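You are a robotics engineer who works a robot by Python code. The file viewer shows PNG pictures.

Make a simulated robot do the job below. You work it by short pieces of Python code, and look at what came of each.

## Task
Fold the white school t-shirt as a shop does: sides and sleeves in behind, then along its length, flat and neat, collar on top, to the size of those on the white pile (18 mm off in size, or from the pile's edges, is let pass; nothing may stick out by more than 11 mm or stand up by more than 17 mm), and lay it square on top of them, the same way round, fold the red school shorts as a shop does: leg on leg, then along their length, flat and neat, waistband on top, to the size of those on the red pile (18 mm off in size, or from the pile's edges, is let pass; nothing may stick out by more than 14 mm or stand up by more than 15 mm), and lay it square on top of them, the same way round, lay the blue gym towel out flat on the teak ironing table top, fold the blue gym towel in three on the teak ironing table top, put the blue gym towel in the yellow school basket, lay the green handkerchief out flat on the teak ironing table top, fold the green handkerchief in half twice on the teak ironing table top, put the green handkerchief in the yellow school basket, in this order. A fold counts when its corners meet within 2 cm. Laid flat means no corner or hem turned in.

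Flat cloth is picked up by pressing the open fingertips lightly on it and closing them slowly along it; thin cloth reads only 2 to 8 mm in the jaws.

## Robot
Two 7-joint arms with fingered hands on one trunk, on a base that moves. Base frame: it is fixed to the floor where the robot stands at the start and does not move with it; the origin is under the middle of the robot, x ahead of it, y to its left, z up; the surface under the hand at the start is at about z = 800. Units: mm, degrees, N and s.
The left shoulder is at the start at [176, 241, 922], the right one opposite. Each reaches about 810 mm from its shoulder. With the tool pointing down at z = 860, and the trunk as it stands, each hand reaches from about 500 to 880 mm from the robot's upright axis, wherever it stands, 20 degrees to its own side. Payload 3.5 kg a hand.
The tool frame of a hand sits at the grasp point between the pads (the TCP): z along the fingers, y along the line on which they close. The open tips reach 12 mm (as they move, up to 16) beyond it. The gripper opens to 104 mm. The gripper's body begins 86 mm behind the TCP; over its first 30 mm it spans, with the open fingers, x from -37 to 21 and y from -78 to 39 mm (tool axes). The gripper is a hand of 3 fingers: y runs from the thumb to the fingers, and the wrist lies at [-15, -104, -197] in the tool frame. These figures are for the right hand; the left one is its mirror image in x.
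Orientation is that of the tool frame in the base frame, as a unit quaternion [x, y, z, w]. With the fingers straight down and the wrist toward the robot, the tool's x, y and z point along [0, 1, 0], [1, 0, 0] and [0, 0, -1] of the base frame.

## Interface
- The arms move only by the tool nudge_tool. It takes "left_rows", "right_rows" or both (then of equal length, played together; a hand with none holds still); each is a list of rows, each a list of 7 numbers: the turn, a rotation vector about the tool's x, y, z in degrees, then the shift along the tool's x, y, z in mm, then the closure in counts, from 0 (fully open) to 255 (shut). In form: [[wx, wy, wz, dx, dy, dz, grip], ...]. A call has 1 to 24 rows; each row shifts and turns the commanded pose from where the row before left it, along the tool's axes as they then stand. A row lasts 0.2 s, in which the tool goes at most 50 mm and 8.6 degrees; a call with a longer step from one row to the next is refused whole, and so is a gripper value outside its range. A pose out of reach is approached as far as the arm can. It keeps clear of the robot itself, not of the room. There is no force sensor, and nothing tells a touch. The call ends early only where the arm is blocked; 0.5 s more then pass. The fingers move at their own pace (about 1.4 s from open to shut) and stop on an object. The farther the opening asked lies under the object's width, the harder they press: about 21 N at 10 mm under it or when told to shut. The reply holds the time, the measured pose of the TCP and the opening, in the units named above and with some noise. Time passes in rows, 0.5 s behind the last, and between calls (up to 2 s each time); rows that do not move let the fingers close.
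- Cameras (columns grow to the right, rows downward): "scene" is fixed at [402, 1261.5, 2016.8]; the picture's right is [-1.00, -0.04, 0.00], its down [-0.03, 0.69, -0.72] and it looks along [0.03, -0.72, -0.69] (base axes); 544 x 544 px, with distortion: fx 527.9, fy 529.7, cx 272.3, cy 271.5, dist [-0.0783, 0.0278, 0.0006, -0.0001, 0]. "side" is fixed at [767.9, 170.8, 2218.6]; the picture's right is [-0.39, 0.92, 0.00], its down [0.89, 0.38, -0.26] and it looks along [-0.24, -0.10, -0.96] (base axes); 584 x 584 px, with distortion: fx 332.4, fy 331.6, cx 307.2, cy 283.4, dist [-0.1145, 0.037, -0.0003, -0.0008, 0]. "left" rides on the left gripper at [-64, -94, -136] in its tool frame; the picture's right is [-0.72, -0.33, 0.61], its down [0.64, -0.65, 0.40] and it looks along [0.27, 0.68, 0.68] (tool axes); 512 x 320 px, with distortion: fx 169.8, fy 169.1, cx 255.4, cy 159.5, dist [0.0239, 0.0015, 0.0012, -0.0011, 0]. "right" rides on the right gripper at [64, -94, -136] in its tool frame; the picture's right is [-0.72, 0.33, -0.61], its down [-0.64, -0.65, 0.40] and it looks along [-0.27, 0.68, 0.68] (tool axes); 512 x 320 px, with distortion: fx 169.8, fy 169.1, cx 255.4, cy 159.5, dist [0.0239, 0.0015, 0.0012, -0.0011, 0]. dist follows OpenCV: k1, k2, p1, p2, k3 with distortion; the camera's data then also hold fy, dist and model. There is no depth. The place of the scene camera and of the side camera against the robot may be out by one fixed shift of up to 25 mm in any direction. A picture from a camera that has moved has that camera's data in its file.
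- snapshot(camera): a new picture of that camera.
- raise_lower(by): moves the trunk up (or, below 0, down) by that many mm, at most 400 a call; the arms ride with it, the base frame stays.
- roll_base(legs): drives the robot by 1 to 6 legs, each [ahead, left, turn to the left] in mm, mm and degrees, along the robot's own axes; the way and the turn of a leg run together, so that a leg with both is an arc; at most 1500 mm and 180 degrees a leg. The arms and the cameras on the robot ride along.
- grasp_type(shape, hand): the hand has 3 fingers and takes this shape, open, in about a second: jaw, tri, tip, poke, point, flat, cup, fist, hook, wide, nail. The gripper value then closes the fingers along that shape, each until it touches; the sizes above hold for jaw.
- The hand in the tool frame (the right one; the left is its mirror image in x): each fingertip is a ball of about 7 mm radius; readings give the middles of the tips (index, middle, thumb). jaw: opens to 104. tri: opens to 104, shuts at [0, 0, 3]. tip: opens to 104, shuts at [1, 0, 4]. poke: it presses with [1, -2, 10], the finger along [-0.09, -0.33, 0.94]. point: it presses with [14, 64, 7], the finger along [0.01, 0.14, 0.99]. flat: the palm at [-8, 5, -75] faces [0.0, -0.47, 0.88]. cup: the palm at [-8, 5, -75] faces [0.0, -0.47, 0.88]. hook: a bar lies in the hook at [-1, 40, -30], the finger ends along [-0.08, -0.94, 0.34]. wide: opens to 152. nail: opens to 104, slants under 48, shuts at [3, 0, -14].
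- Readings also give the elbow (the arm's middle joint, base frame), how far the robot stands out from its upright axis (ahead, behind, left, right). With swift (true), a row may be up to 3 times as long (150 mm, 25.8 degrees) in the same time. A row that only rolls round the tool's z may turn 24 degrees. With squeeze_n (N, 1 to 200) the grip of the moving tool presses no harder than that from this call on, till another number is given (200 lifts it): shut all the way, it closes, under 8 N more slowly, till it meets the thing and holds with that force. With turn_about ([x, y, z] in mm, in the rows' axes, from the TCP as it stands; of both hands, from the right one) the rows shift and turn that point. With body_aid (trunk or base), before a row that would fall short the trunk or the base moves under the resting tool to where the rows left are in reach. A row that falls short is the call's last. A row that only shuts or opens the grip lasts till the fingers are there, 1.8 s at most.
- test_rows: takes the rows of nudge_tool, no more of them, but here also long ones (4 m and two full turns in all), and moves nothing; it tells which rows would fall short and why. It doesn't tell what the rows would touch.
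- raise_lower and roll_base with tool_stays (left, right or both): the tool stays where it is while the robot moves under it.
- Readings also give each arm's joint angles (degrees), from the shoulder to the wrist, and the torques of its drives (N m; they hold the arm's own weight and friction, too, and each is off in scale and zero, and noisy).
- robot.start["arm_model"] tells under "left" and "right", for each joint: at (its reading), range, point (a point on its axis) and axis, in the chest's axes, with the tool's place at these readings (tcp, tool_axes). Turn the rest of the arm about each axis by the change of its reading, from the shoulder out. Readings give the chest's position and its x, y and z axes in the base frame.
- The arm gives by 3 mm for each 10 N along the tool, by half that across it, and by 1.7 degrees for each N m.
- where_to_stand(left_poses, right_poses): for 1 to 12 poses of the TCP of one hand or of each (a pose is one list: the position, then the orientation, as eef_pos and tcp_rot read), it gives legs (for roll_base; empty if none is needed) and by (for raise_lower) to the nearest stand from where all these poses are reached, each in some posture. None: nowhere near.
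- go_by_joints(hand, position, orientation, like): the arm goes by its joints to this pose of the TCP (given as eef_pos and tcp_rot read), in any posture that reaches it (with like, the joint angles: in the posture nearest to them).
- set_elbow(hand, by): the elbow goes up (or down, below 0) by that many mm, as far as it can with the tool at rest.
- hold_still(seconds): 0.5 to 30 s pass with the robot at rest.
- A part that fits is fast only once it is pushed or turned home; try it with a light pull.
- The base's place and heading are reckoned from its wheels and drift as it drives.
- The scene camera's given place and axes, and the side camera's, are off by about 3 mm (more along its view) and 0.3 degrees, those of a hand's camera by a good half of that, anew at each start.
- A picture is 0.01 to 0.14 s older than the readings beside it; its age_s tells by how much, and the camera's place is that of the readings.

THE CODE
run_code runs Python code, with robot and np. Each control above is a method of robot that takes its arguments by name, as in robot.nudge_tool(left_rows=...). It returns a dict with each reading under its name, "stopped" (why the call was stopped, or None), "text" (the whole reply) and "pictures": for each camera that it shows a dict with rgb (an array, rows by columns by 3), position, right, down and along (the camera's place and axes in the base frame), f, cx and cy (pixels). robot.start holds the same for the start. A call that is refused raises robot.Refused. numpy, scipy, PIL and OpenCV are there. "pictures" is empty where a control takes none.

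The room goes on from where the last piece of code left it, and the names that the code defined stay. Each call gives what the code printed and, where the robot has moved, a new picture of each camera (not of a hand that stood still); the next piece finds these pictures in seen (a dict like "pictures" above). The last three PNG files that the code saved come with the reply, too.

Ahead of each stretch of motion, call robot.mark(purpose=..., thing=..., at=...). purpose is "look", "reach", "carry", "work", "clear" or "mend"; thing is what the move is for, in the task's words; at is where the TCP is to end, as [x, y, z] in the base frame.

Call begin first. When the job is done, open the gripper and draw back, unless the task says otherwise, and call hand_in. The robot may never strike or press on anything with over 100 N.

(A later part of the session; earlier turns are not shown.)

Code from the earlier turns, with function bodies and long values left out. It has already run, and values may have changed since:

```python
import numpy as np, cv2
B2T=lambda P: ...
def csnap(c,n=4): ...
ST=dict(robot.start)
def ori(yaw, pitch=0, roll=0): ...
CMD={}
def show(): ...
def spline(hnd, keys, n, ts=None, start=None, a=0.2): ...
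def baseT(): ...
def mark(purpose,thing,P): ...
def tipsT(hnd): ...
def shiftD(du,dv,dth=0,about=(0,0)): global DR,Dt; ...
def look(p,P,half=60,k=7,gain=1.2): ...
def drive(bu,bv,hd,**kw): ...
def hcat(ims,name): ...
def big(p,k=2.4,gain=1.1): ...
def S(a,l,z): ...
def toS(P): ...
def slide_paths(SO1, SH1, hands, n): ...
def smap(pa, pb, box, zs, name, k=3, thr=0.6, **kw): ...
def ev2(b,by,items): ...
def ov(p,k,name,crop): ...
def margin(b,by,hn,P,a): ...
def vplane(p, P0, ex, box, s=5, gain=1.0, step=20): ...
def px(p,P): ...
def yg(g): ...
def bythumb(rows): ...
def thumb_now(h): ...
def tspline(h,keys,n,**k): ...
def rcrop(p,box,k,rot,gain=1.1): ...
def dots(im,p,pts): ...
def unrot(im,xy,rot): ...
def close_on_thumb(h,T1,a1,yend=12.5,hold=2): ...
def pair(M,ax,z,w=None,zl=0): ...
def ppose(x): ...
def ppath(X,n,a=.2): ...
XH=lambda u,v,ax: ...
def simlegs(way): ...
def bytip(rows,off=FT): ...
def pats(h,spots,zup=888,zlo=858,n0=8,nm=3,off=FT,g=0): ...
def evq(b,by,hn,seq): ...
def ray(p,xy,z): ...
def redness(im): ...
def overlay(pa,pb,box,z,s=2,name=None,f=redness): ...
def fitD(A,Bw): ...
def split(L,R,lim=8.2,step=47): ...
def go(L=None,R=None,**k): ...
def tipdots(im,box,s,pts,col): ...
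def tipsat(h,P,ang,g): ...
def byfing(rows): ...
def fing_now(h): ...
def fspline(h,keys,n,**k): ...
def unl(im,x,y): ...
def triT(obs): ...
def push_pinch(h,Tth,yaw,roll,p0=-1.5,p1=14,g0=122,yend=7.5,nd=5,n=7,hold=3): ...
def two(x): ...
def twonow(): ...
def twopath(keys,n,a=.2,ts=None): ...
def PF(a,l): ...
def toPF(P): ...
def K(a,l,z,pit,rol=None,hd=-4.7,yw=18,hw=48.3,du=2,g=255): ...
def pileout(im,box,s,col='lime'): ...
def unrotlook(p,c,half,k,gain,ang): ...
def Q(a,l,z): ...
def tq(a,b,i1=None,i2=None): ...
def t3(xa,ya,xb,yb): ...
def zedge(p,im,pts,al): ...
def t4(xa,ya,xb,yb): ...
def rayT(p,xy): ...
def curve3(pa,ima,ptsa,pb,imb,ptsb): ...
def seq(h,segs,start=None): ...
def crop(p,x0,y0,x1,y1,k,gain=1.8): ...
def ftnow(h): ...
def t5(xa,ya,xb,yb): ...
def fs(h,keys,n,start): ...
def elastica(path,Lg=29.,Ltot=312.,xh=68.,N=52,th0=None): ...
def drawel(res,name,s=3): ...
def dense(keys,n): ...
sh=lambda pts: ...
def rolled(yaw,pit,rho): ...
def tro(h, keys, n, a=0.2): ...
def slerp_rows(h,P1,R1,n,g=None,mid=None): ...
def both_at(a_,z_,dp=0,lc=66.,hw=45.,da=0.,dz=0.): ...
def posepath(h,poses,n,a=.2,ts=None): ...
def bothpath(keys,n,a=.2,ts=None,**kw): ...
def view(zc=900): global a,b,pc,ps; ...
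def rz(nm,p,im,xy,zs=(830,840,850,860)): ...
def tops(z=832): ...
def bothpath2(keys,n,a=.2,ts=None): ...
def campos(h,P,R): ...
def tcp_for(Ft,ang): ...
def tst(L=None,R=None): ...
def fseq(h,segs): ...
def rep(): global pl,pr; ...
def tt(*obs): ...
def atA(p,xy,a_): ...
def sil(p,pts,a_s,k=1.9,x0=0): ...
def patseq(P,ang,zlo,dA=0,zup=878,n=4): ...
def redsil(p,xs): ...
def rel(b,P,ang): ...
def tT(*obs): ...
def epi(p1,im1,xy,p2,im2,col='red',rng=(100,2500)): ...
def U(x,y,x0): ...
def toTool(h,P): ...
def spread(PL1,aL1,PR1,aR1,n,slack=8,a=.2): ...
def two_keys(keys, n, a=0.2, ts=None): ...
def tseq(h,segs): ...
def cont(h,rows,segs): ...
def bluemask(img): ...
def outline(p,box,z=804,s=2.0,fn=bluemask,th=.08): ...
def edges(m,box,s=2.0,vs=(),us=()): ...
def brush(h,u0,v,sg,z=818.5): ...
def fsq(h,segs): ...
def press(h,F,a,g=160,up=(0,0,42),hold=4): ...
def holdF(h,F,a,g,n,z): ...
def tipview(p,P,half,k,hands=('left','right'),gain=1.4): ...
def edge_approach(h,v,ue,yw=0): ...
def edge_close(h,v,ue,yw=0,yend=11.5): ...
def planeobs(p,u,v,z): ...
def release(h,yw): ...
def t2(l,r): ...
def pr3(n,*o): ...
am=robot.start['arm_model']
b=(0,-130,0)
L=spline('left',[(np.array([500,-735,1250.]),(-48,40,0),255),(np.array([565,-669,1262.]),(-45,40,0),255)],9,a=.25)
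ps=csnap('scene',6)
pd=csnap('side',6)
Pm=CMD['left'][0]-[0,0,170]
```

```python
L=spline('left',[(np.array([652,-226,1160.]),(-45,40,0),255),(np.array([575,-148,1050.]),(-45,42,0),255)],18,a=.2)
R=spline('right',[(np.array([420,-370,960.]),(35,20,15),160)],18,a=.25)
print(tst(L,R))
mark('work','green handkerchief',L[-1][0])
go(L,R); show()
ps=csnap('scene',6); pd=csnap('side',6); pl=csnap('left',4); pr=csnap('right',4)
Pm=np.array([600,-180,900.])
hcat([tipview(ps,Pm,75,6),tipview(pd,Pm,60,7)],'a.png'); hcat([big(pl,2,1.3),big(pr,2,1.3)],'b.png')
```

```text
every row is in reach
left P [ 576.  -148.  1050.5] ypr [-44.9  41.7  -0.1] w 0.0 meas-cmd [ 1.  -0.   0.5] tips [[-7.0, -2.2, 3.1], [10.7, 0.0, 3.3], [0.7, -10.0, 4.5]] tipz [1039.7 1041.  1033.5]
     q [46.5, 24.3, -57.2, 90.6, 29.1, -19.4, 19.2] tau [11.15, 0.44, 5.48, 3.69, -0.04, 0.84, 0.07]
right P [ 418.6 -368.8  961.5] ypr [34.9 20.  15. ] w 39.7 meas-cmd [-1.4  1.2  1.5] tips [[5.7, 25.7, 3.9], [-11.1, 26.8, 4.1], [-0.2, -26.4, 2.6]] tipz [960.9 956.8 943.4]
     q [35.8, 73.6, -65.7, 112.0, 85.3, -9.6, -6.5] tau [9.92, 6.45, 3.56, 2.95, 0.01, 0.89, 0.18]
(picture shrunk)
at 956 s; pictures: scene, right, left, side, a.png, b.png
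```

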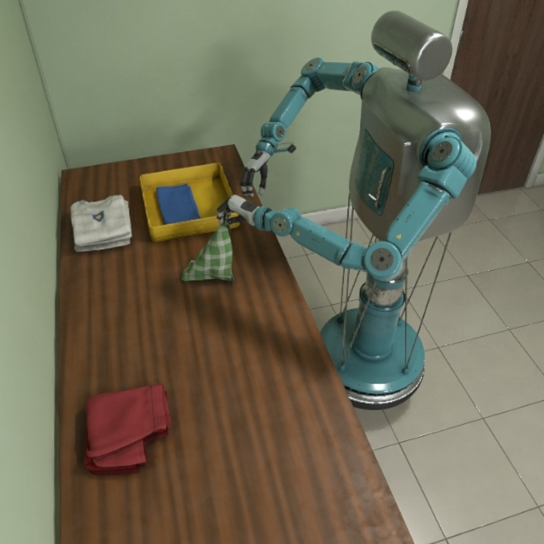

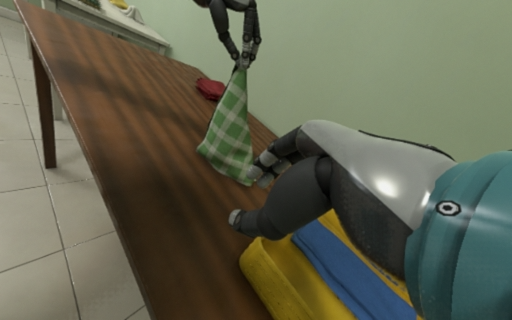

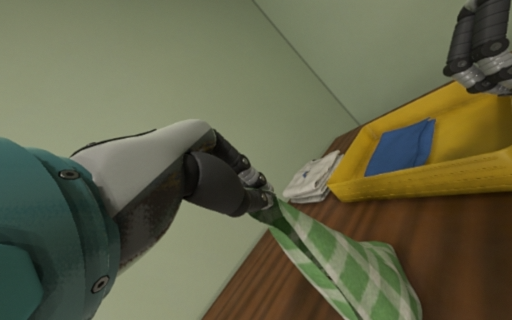

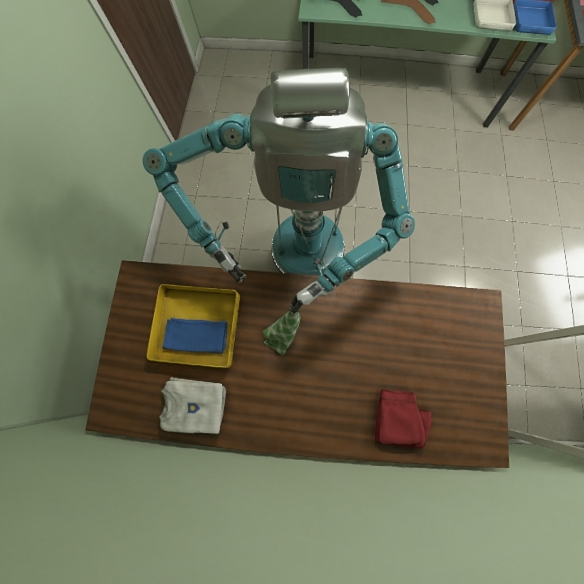

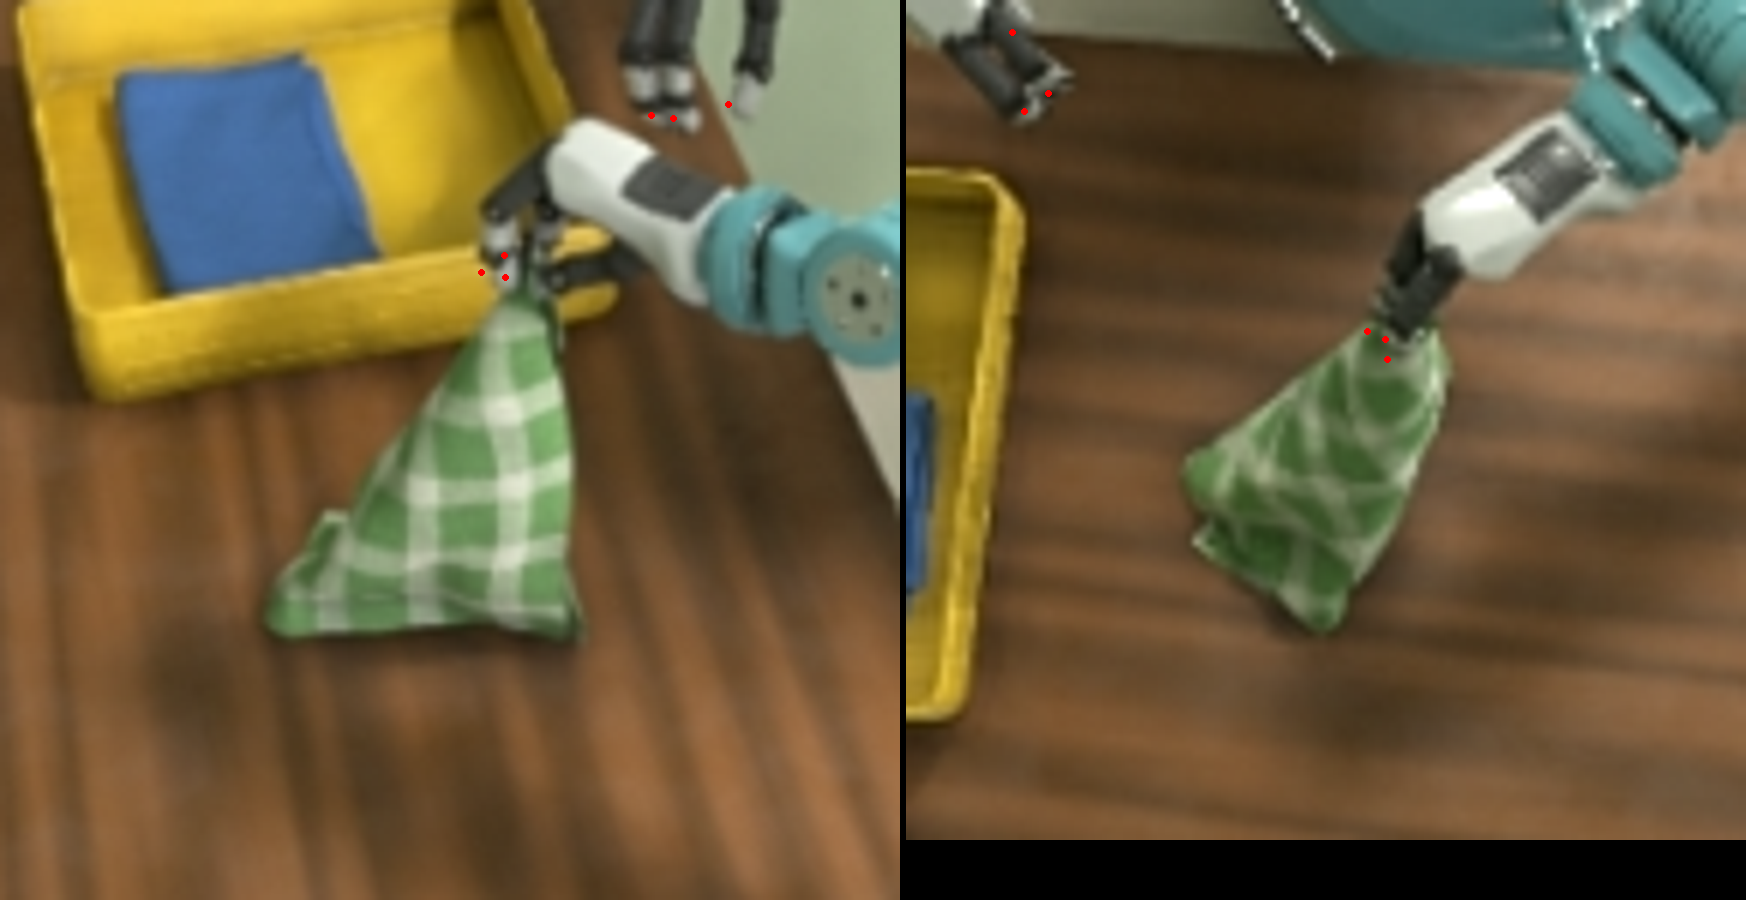

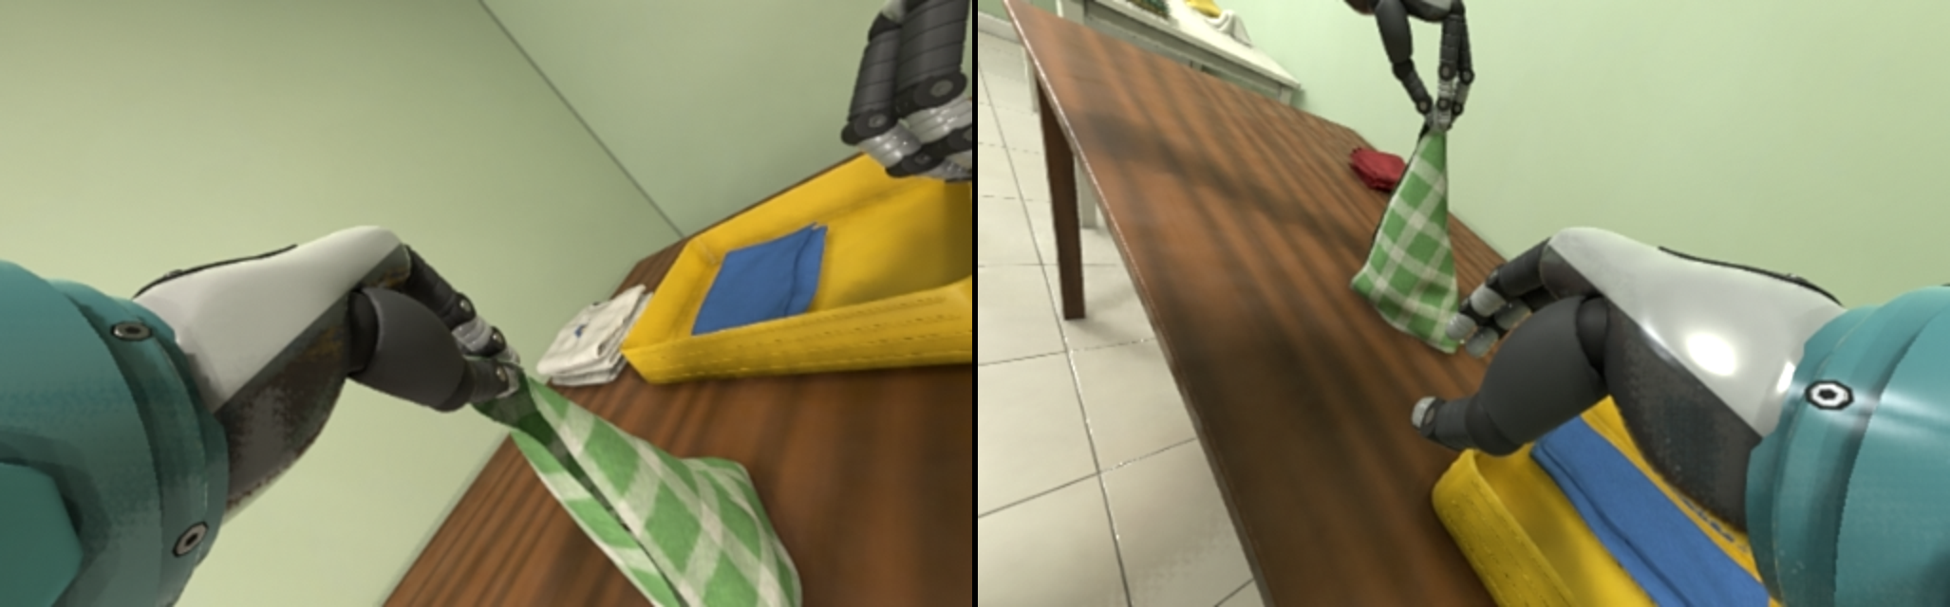

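```python
ps=csnap('scene',10); pd=csnap('side',10)
PR=CMD['right'][0]; PL=CMD['left'][0]
a1=tipview(ps,PR,18,12); a2=tipview(pd,PR,18,12); a3=tipview(ps,PL,18,12); a4=tipview(pd,PL,18,12)
hcat([a1,a2,a3,a4],'a.png')
Pc=np.array([585,-110,840.])
i1=look(ps,Pc,28,16,1.6); i3=look(pr,Pc,32,14,1.4)
hcat([i1,i3],'b.png')
big(pl,3,1.4).save('c.png')
```

```text
at 956 s; pictures: a.png, b.png, c.png
```

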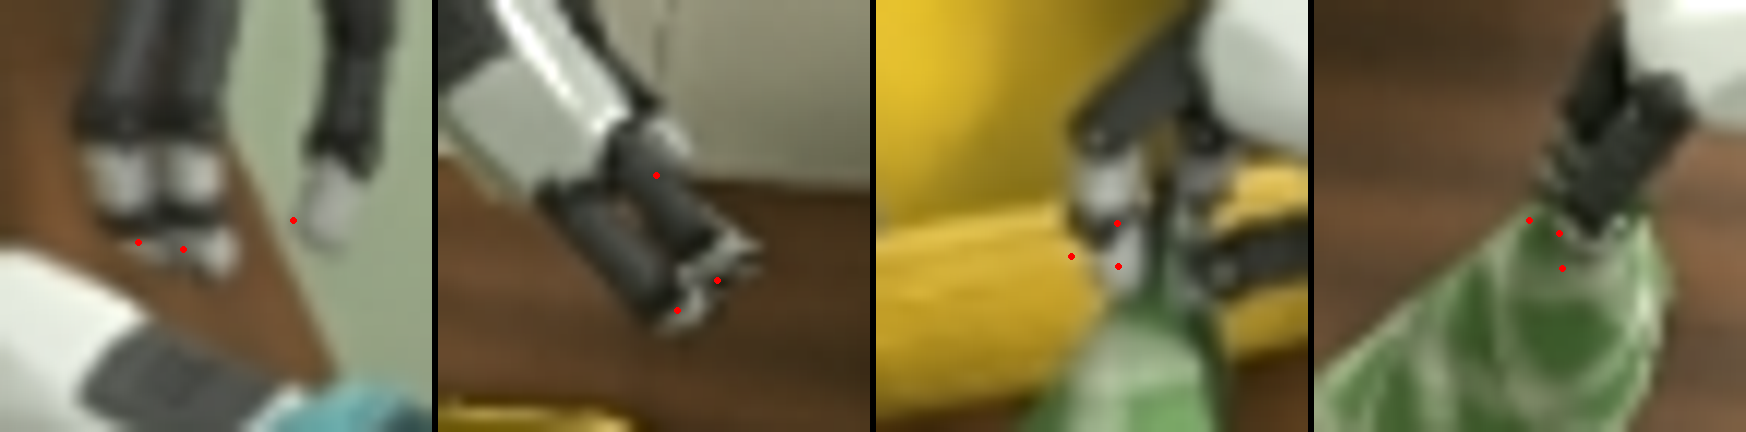

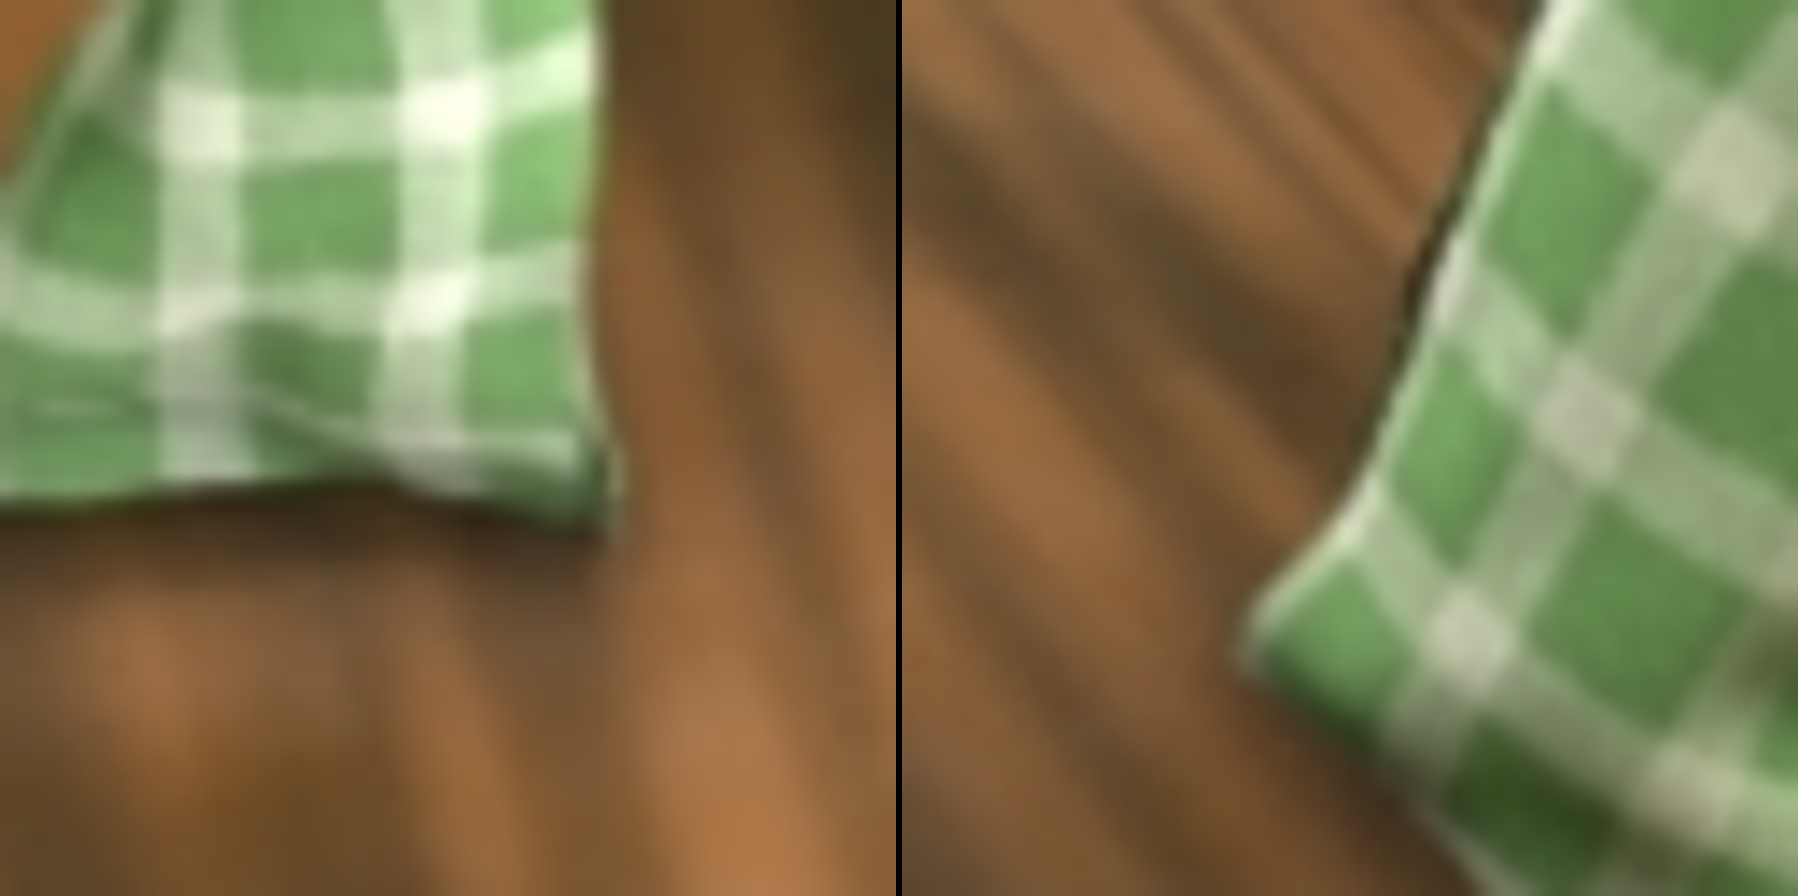

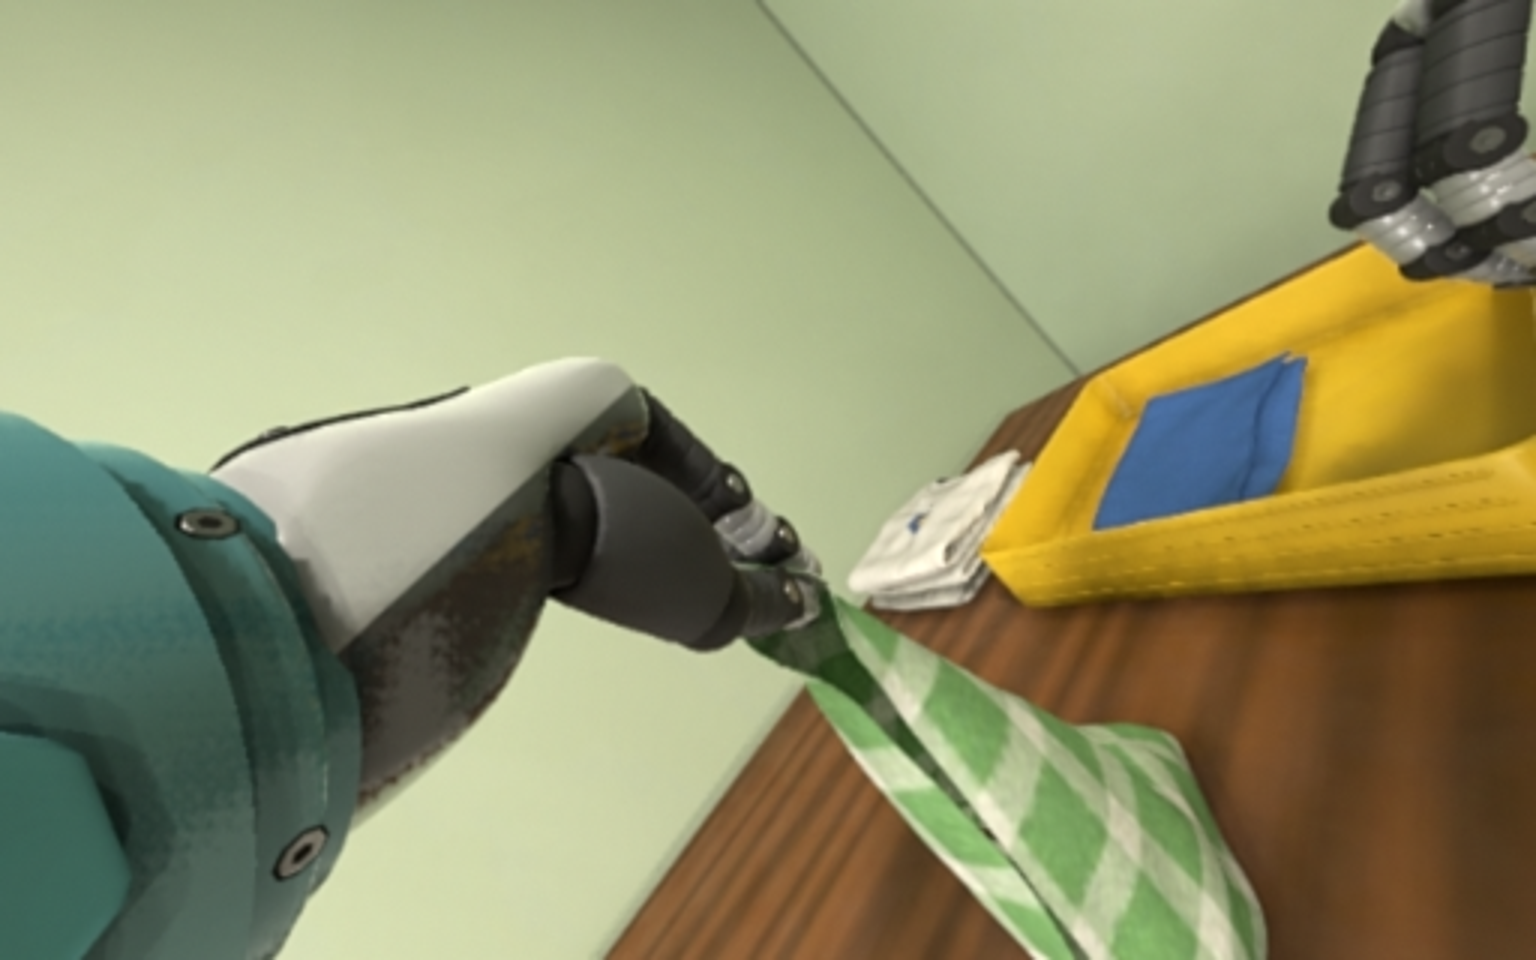

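```python
shiftD(-9,7); show()
ps=csnap('scene',10); pl=csnap('left',4); pr=csnap('right',4); pd=csnap('side',6)
Pc=np.array([570,-120,935.])
i1=look(ps,Pc,38,12,1.5); i3=look(pr,Pc,55,8,1.4); i4=crop(pl,240,180,400,320,6,1.7)
hcat([i1,i3],'a.png'); hcat([i4,tipview(pd,Pc,35,12)],'b.png')
```

```text
left P [ 567.  -141.  1050.5] ypr [-44.9  41.7  -0.1] w 0.0 meas-cmd [ 1.  -0.   0.5] tips [[-7.0, -2.2, 3.1], [10.7, 0.0, 3.3], [0.7, -10.0, 4.5]] tipz [1039.7 1041.  1033.5]
     q [46.5, 24.3, -57.2, 90.6, 29.1, -19.4, 19.2] tau [11.15, 0.44, 5.48, 3.69, -0.04, 0.84, 0.07]
right P [ 409.6 -361.8  961.5] ypr [34.9 20.  15. ] w 39.7 meas-cmd [-1.4  1.2  1.5] tips [[5.7, 25.7, 3.9], [-11.1, 26.8, 4.1], [-0.2, -26.4, 2.6]] tipz [960.9 956.8 943.4]
     q [35.8, 73.6, -65.7, 112.0, 85.3, -9.6, -6.5] tau [9.92, 6.45, 3.56, 2.95, 0.01, 0.89, 0.18]
at 956 s; pictures: a.png, b.png
```

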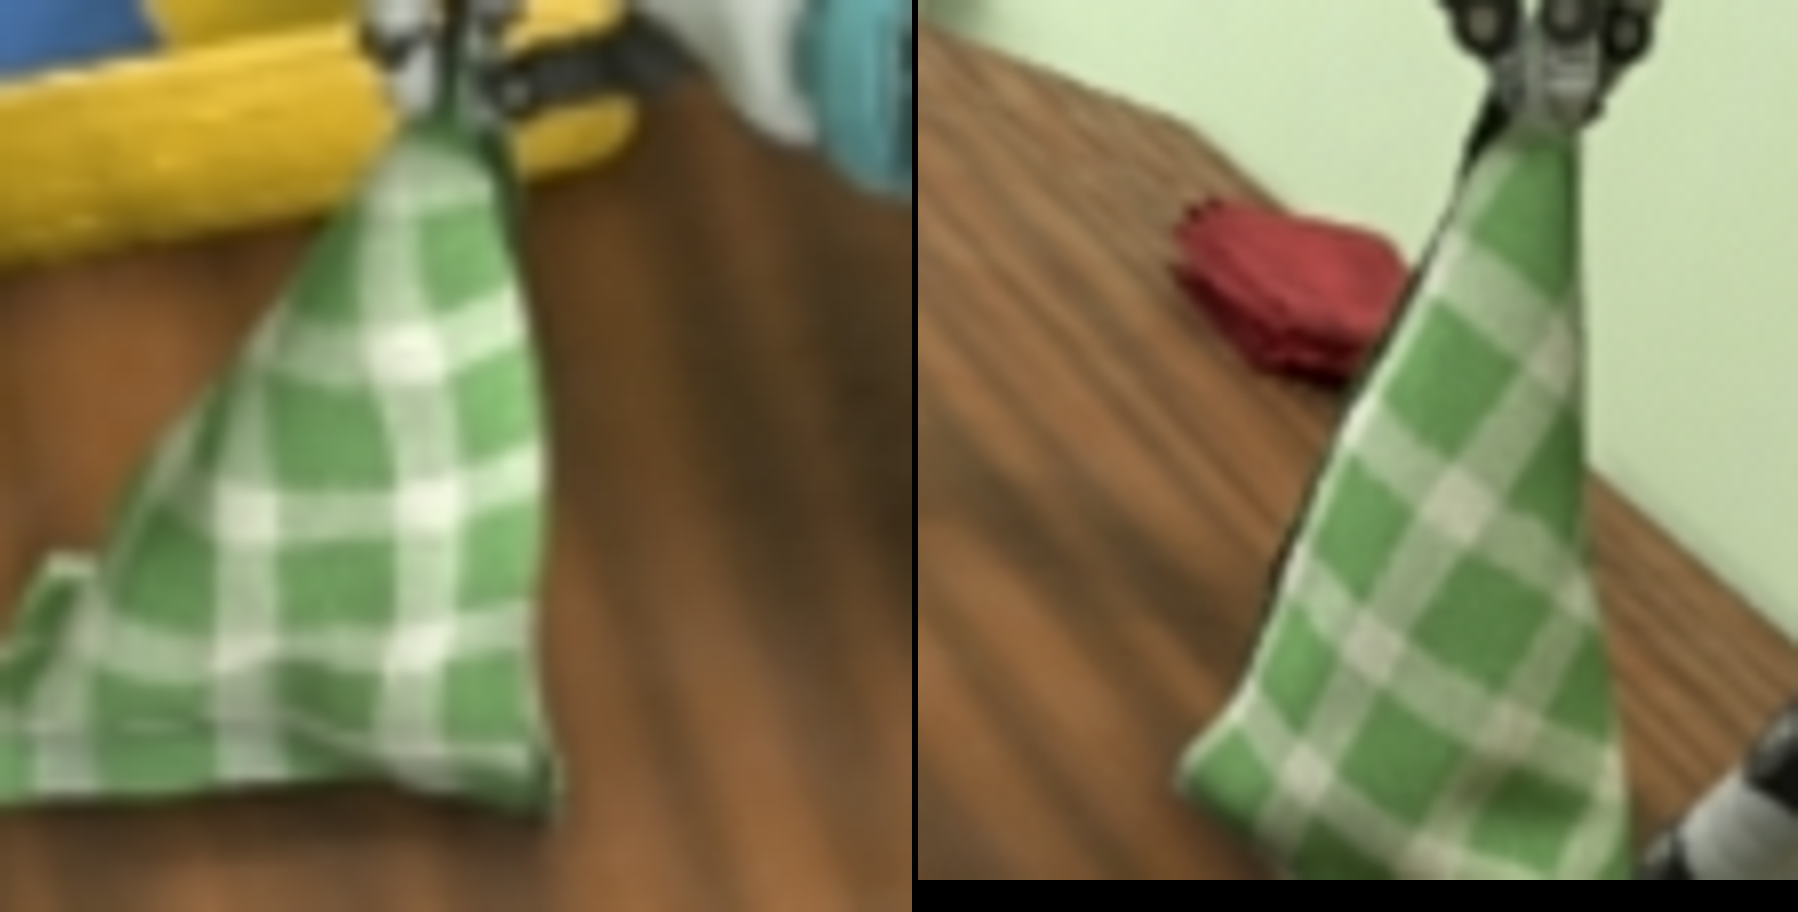

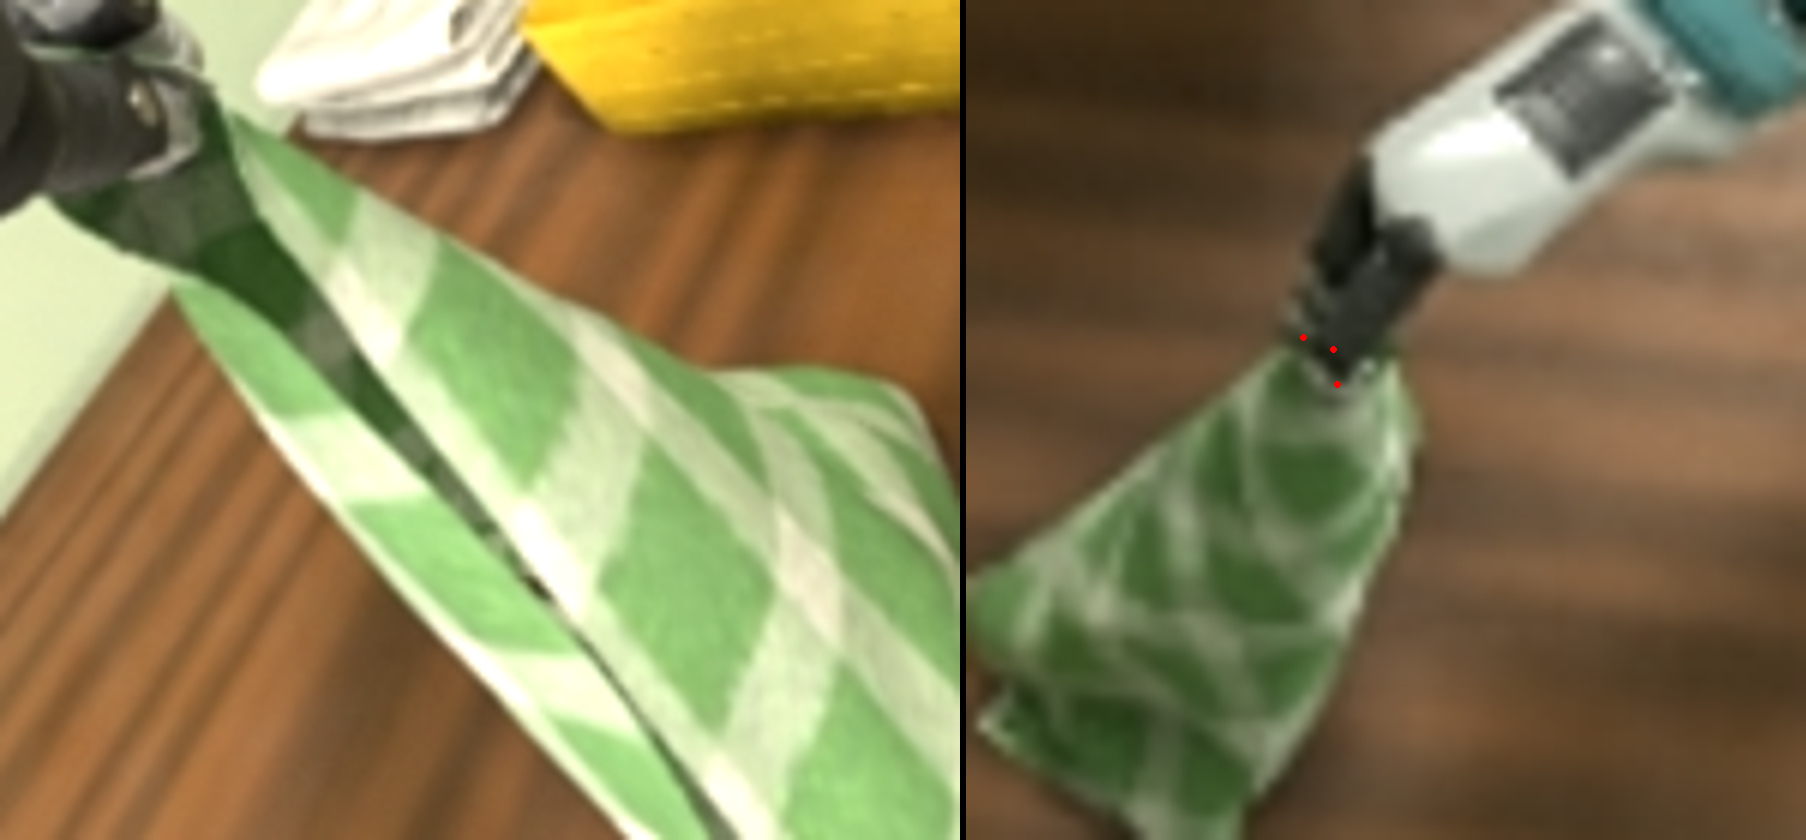

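```python
G=np.array(B2T(np.array(ST['left_eef_pos'])))
for l,r in [((350,325),(1443,262)),((535,565),(1356,420)),((715,800),(1296,575))]: pr3('C1 hem',(pl,i4,*l),(pr,i3,r[0]-918,r[1]))
for l,r in [((610,355),(1545,355)),((805,560),(1460,510))]: pr3('C1 cross',(pl,i4,*l),(pr,i3,r[0]-918,r[1]))
for l,s in [((385,450),(524,310)),((608,695),(547,465))]: pr3('C4 hem',(pl,i4,*l),(ps,i1,*s))
pr3('C1',(ps,i1,558,815),(pr,i3,1178-918,772))
for s,d in [((400,355),(1275,540)),((430,510),(1375,540))]: pass
for r in [(1242,712),(1305,775),(1372,650)]:
    o,d=rayT(pr,unl(i3,r[0]-918,r[1])); o=np.array(o); d=np.array(d); print(r,[np.round(o+d*(z-o[2])/d[2]) for z in (830,850,870,890)])
```

```text
C1 hem [555.1, -133.9, 997.9] [0.9, 0.9] dist 60
C1 hem [554.7, -129.3, 949.2] [2.6, 2.6] dist 107
C1 hem [560.5, -127.0, 896.1] [3.6, 3.6] dist 159
C1 cross [553.3, -165.5, 978.9] [17.8, 17.8] dist 72
C1 cross [550.4, -163.8, 934.0] [16.2, 16.2] dist 117
C4 hem [553.2, -122.6, 983.4] [1.7, 1.7] dist 78
C4 hem [551.0, -121.1, 933.2] [2.8, 2.8] dist 125
C1 [553.8, -116.4, 809.1] [0.3, 0.3] dist 246
(1242, 712) [array([ 574., -112.,  830.]), array([ 549., -137.,  850.]), array([ 525., -161.,  870.]), array([ 500., -186.,  890.])]
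(1305, 775) [array([ 576., -146.,  830.]), array([ 551., -168.,  850.]), array([ 527., -190.,  870.]), array([ 502., -211.,  890.])]
(1372, 650) [array([660., -77., 830.]), array([ 629., -104.,  850.]), array([ 597., -132.,  870.]), array([ 565., -159.,  890.])]
at 956 s; pictures: none, as the robot has not moved
```

```python
aR=(-88,35,90); R_=ori(*aR); print(np.round(R_,2))
b=baseT()
for T in [(515,-112,1004),(566,-133,1004),(575,-138,950),(575,-138,900)]:
    P=np.array(T)-R_@np.array([0,-yg(150),3.]); ev2(tuple(np.round(b,1)),380,[('right',P,aR)])
    print(np.round(P),'cam',np.round(P+R_@[64,-94,-136]),'wrist',np.round(P+R_@[-15,-104,-197]))
PL,RL=CMD['left']; print('Lcam',PL+RL@[-64,-94,-136],'Lwrist',PL+RL@[15,-104,-197], B2T(np.array(ST['left_elbow'])))
R=tseq('right',[([(np.array([440,-220,975.]),(-35,35,55),150),(np.array([515,-112,1000.]),aR,150)],16,.2)])
print(tst(None,R))
print(min(np.linalg.norm(P+R2@[64,-94,-136]-(PL+RL@[-64,-94,-136])) for P,R2,g in R))
```

```text
[[ 0.   -0.54  0.84]
 [ 0.   -0.84 -0.54]
 [ 1.    0.   -0.  ]]
(np.float64(-11.6), np.float64(-119.1), np.float64(-0.1)) 380  | r e63 q[38, -21, -67, 41, 129, 113, 15]
[ 497. -135. 1004.] cam [ 434.   18. 1068.] wrist [388.  60. 989.]
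(np.float64(-11.6), np.float64(-119.1), np.float64(-0.1)) 380  | r e64 q[52, -21, -88, 32, 162, 112, 24]
[ 548. -156. 1004.] cam [ 485.   -3. 1068.] wrist [439.  39. 989.]
(np.float64(-11.6), np.float64(-119.1), np.float64(-0.1)) 380  | r e81 q[49, -21, -88, 27, 162, 105, 28]
[ 557. -161.  950.] cam [ 494.   -8. 1014.] wrist [448.  34. 935.]
(np.float64(-11.6), np.float64(-119.1), np.float64(-0.1)) 380  | r e98 q[45, -21, -88, 24, 162, 98, 31]
[ 557. -161.  900.] cam [494.  -8. 964.] wrist [448.  34. 885.]
Lcam [ 407.00182459  -72.51149258 1088.16941927] Lwrist [ 428.7464787    17.46672473 1126.80994756] [ 241.51319737  213.97155301 1111.9       ]
right hand would fall short: row 13, 14, 15, 16 (row 13: the arm would meet the robot's body; short by 19.0 mm and 10.0 degrees; no clear posture reaches the last pose from here; it does with the base 0.0 mm ahead and 200.0 to the
41.68675019475339
at 956 s; pictures: scene, side
```

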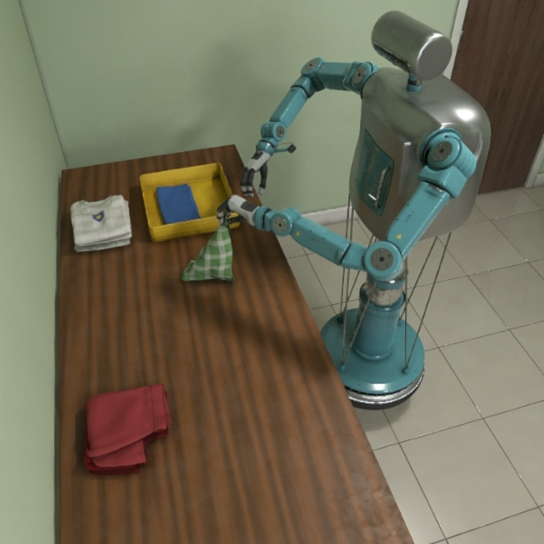

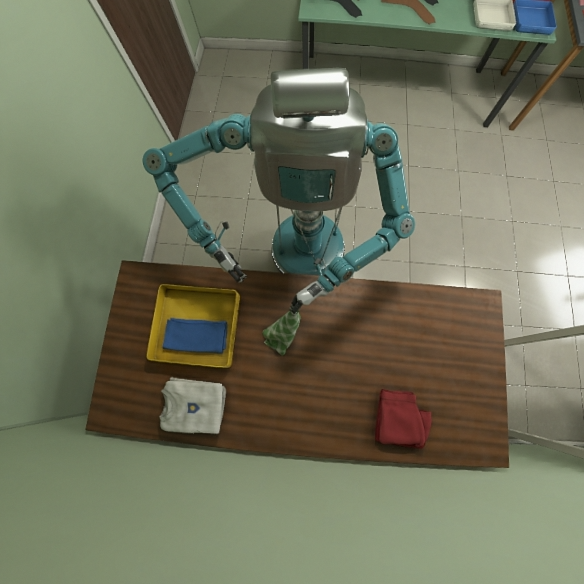

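```python
def hs(h,t,tw):
    h,t,tw=np.radians([h,t,tw]); z=np.array([np.cos(h)*np.cos(t),np.sin(h)*np.cos(t),-np.sin(t)]); y0=np.array([np.sin(h),-np.cos(h),0]); up=np.cross(y0,z)
    y=y0*np.cos(tw)+up*np.sin(tw); return np.column_stack([np.cross(y,z),y,z])
for hh in (0,12):
  R_=hs(hh,0,35); print(np.round(R_,2))
  for T in [(515,-112,1004),(566,-133,1004),(575,-138,950)]:
    P=np.array(T)-R_@np.array([0,-yg(150),3.])
    for bb in [(-12,-119,0),(40,-50,0)]: ev2(bb,380,[('right',P,R_)])
    print(np.round(P),'cam',np.round(P+R_@[64,-94,-136]),'wrist',np.round(P+R_@[-15,-104,-197]))
```

```text
[[ 0.    0.    1.  ]
 [ 0.57 -0.82  0.  ]
 [ 0.82  0.57 -0.  ]]
(-12, -119, 0) 380  | r e0 q[20, -21, -37, 45, 62, 82, -8]
(40, -50, 0) 380  | r e0 q[-3, -21, -19, 75, 39, 62, -4]
[ 512. -136. 1021.] cam [ 376.  -22. 1019.] wrist [315. -59. 949.]
(-12, -119, 0) 380  | r e0 q[34, -21, -40, 27, 72, 83, 0]
(40, -50, 0) 380  | r e0 q[6, -21, -12, 67, 38, 59, -1]
[ 563. -157. 1021.] cam [ 427.  -43. 1019.] wrist [366. -80. 949.]
(-12, -119, 0) 380  | r e22 q[39, -21, -65, 12, 99, 85, 10]
(40, -50, 0) 380  | r e0 q[14, -21, -6, 46, 32, 69, 11]
[ 572. -162.  967.] cam [436. -48. 965.] wrist [375. -85. 895.]
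[[-0.12  0.17  0.98]
 [ 0.56 -0.8   0.21]
 [ 0.82  0.57 -0.  ]]
(-12, -119, 0) 380  | r e0 q[10, -21, -22, 59, 41, 59, 0]
(40, -50, 0) 380  | r e0 q[-8, -21, -12, 82, 25, 45, 11]
[ 517. -136. 1021.] cam [ 360.  -53. 1019.] wrist [ 308. -102.  949.]
(-12, -119, 0) 380  | r e0 q[20, -21, -16, 48, 39, 58, 6]
(40, -50, 0) 380  | r e0 q[2, -17, -10, 75, 31, 44, 9]
[ 568. -157. 1021.] cam [ 411.  -74. 1019.] wrist [ 359. -123.  949.]
(-12, -119, 0) 380  | r e8 q[36, -21, -22, 11, 46, 74, 21]
(40, -50, 0) 380  | r e0 q[14, -3, -35, 56, 60, 65, 7]
[ 577. -162.  967.] cam [420. -79. 965.] wrist [ 368. -128.  895.]
at 956 s; pictures: none, as the robot has not moved
```

```python
def byT(T,R_,g): return (np.array(T,float)-R_@np.array([0,-yg(g)-.7,3.]),R_,g)
def handpts(h,P,R_,g):
    sx=1 if h=='right' else -1; y=yg(g) if g<240 else 6
    segs=[([6*sx,y,4],[6*sx,y+18,-22],8),([6*sx,y+18,-22],[8*sx,y*.5+28,-45],9),([8*sx,y*.5+28,-45],[8*sx,25,-90],11),
          ([-11*sx,y,4],[-11*sx,y+18,-22],8),([-11*sx,y+18,-22],[-14*sx,y*.5+28,-45],9),([-14*sx,y*.5+28,-45],[-18*sx,25,-90],11),
          ([0,-y,3],[0,-y-14,-25],9),([0,-y-14,-25],[0,-y*.5-38,-55],12),([0,-y*.5-38,-55],[-3*sx,-52,-100],20),
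          ([-8*sx,10,-100],[-8*sx,-60,-140],28),([-8*sx,-60,-140],[-15*sx,-104,-197],40),([64*sx,-94,-136],[64*sx,-94,-136],22),([64*sx,-94,-136],[0,-90,-180],10)]
    out=[]
    for a,b_,r in segs:
        for t in np.linspace(0,1,5): out.append(np.r_[P+R_@(np.array(a)*(1-t)+np.array(b_)*t),r])
    return np.array(out)
def clear(Lp,Rp):
    A=handpts('left',*Lp); B=handpts('right',*Rp); D=np.linalg.norm(A[:,None,:3]-B[None,:,:3],axis=2)-A[:,None,3]-B[None,:,3]; i,j=np.unravel_index(D.argmin(),D.shape); return round(D.min()),i//5,j//5
Rs=hs(12,-6,35)
Lnow=(CMD['left'][0],CMD['left'][1],255)
R=posepath('right',[byT((450,-220,965),hs(30,25,60),130),byT((522,-118,1003),Rs,120)],16)
print(tst(None,R),min(clear(Lnow,r) for r in R))
R2=R+[byT((544,-125,1004),Rs,120),byT((566,-133,1004),Rs,120),byT((570,-135,985),Rs,120),byT((573,-137,965),Rs,120)]
print(tst(None,R2),[clear(Lnow,r) for r in R2[-5:]])
```

```text
every row is in reach (27, np.int64(0), np.int64(0))
right hand would fall short: row 20 (row 20: the arm would meet the robot's body; short by 6.0 mm and 0.0 degrees; the last pose is in reach with the trunk moved by -100.0 mm; with body_aid the robot looks for a place from which t [(27, np.int64(0), np.int64(0)), (17, np.int64(0), np.int64(0)), (22, np.int64(6), np.int64(6)), (30, np.int64(0), np.int64(0)), (43, np.int64(0), np.int64(0))]
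at 956 s; pictures: scene, side
```

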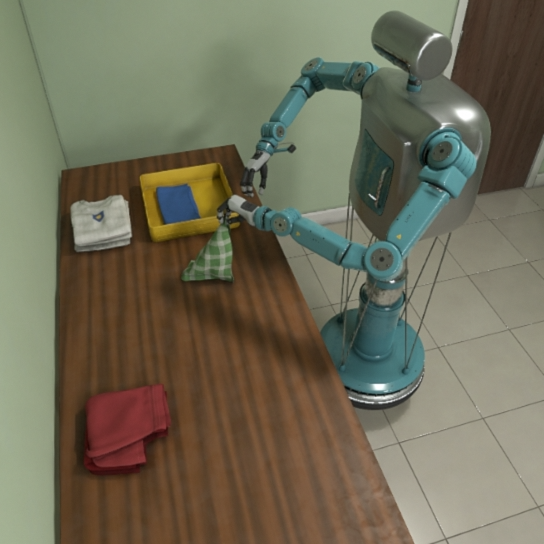

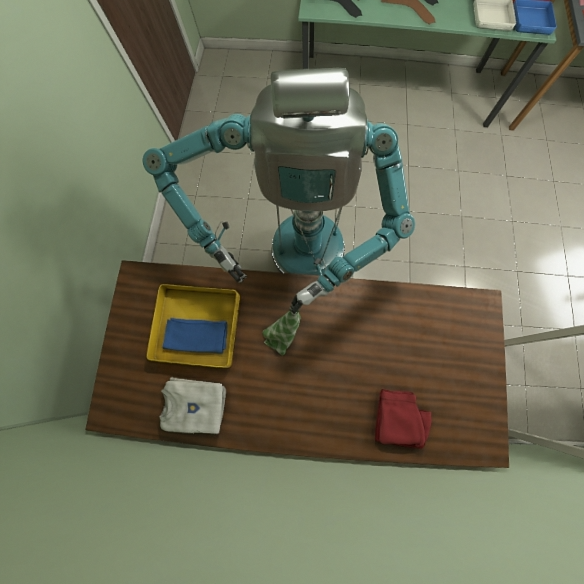

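```python
mark('reach','green handkerchief',R[-1][0])
go(None,R); show()
ps=csnap('scene',6); pl=csnap('left',4); pr=csnap('right',4)
Pc=np.array([553,-128,1000.])
i3=look(pr,Pc,45,10,1.6); i4=look(pl,Pc,45,10,1.6)
hcat([i4,i3],'a.png'); hcat([tipview(ps,Pc,35,12),big(pr,2,1.3)],'b.png'); print(tipsT('right'))
```

```text
left P [ 566.6 -141.1 1050.1] ypr [-45.   42.   -0.1] w 0.0 meas-cmd [ 0.6 -0.1  0.1] tips [[-7.0, -2.2, 3.1], [10.7, 0.0, 3.3], [0.7, -10.0, 4.5]] tipz [1039.3 1040.6 1033.1]
     q [46.3, 24.3, -57.1, 90.6, 28.9, -19.3, 19.1] tau [10.56, 0.94, 5.2, 3.64, -0.01, 0.88, 0.08]
right P [ 521.3 -146.1 1024.3] ypr [ 20.7 100.4  54.3] w 53.6 meas-cmd [-1.8  1.9  1.1] tips [[5.5, 33.6, 3.9], [-10.9, 34.2, 4.0], [-0.4, -35.2, 3.0]] tipz [1041.5 1028.5  997.1]
     q [28.8, -3.2, -65.7, 56.7, 84.7, 86.4, -4.1] tau [11.99, -4.32, 0.69, 5.6, -0.56, 0.21, 0.02]
[[ 527.76910793 -169.489935   1048.48061376]
 [ 531.32487847 -178.91589369 1035.52539093]
 [ 520.33688977 -117.13067858 1004.06968717]]
at 962 s; pictures: scene, right, side, a.png, b.png
```

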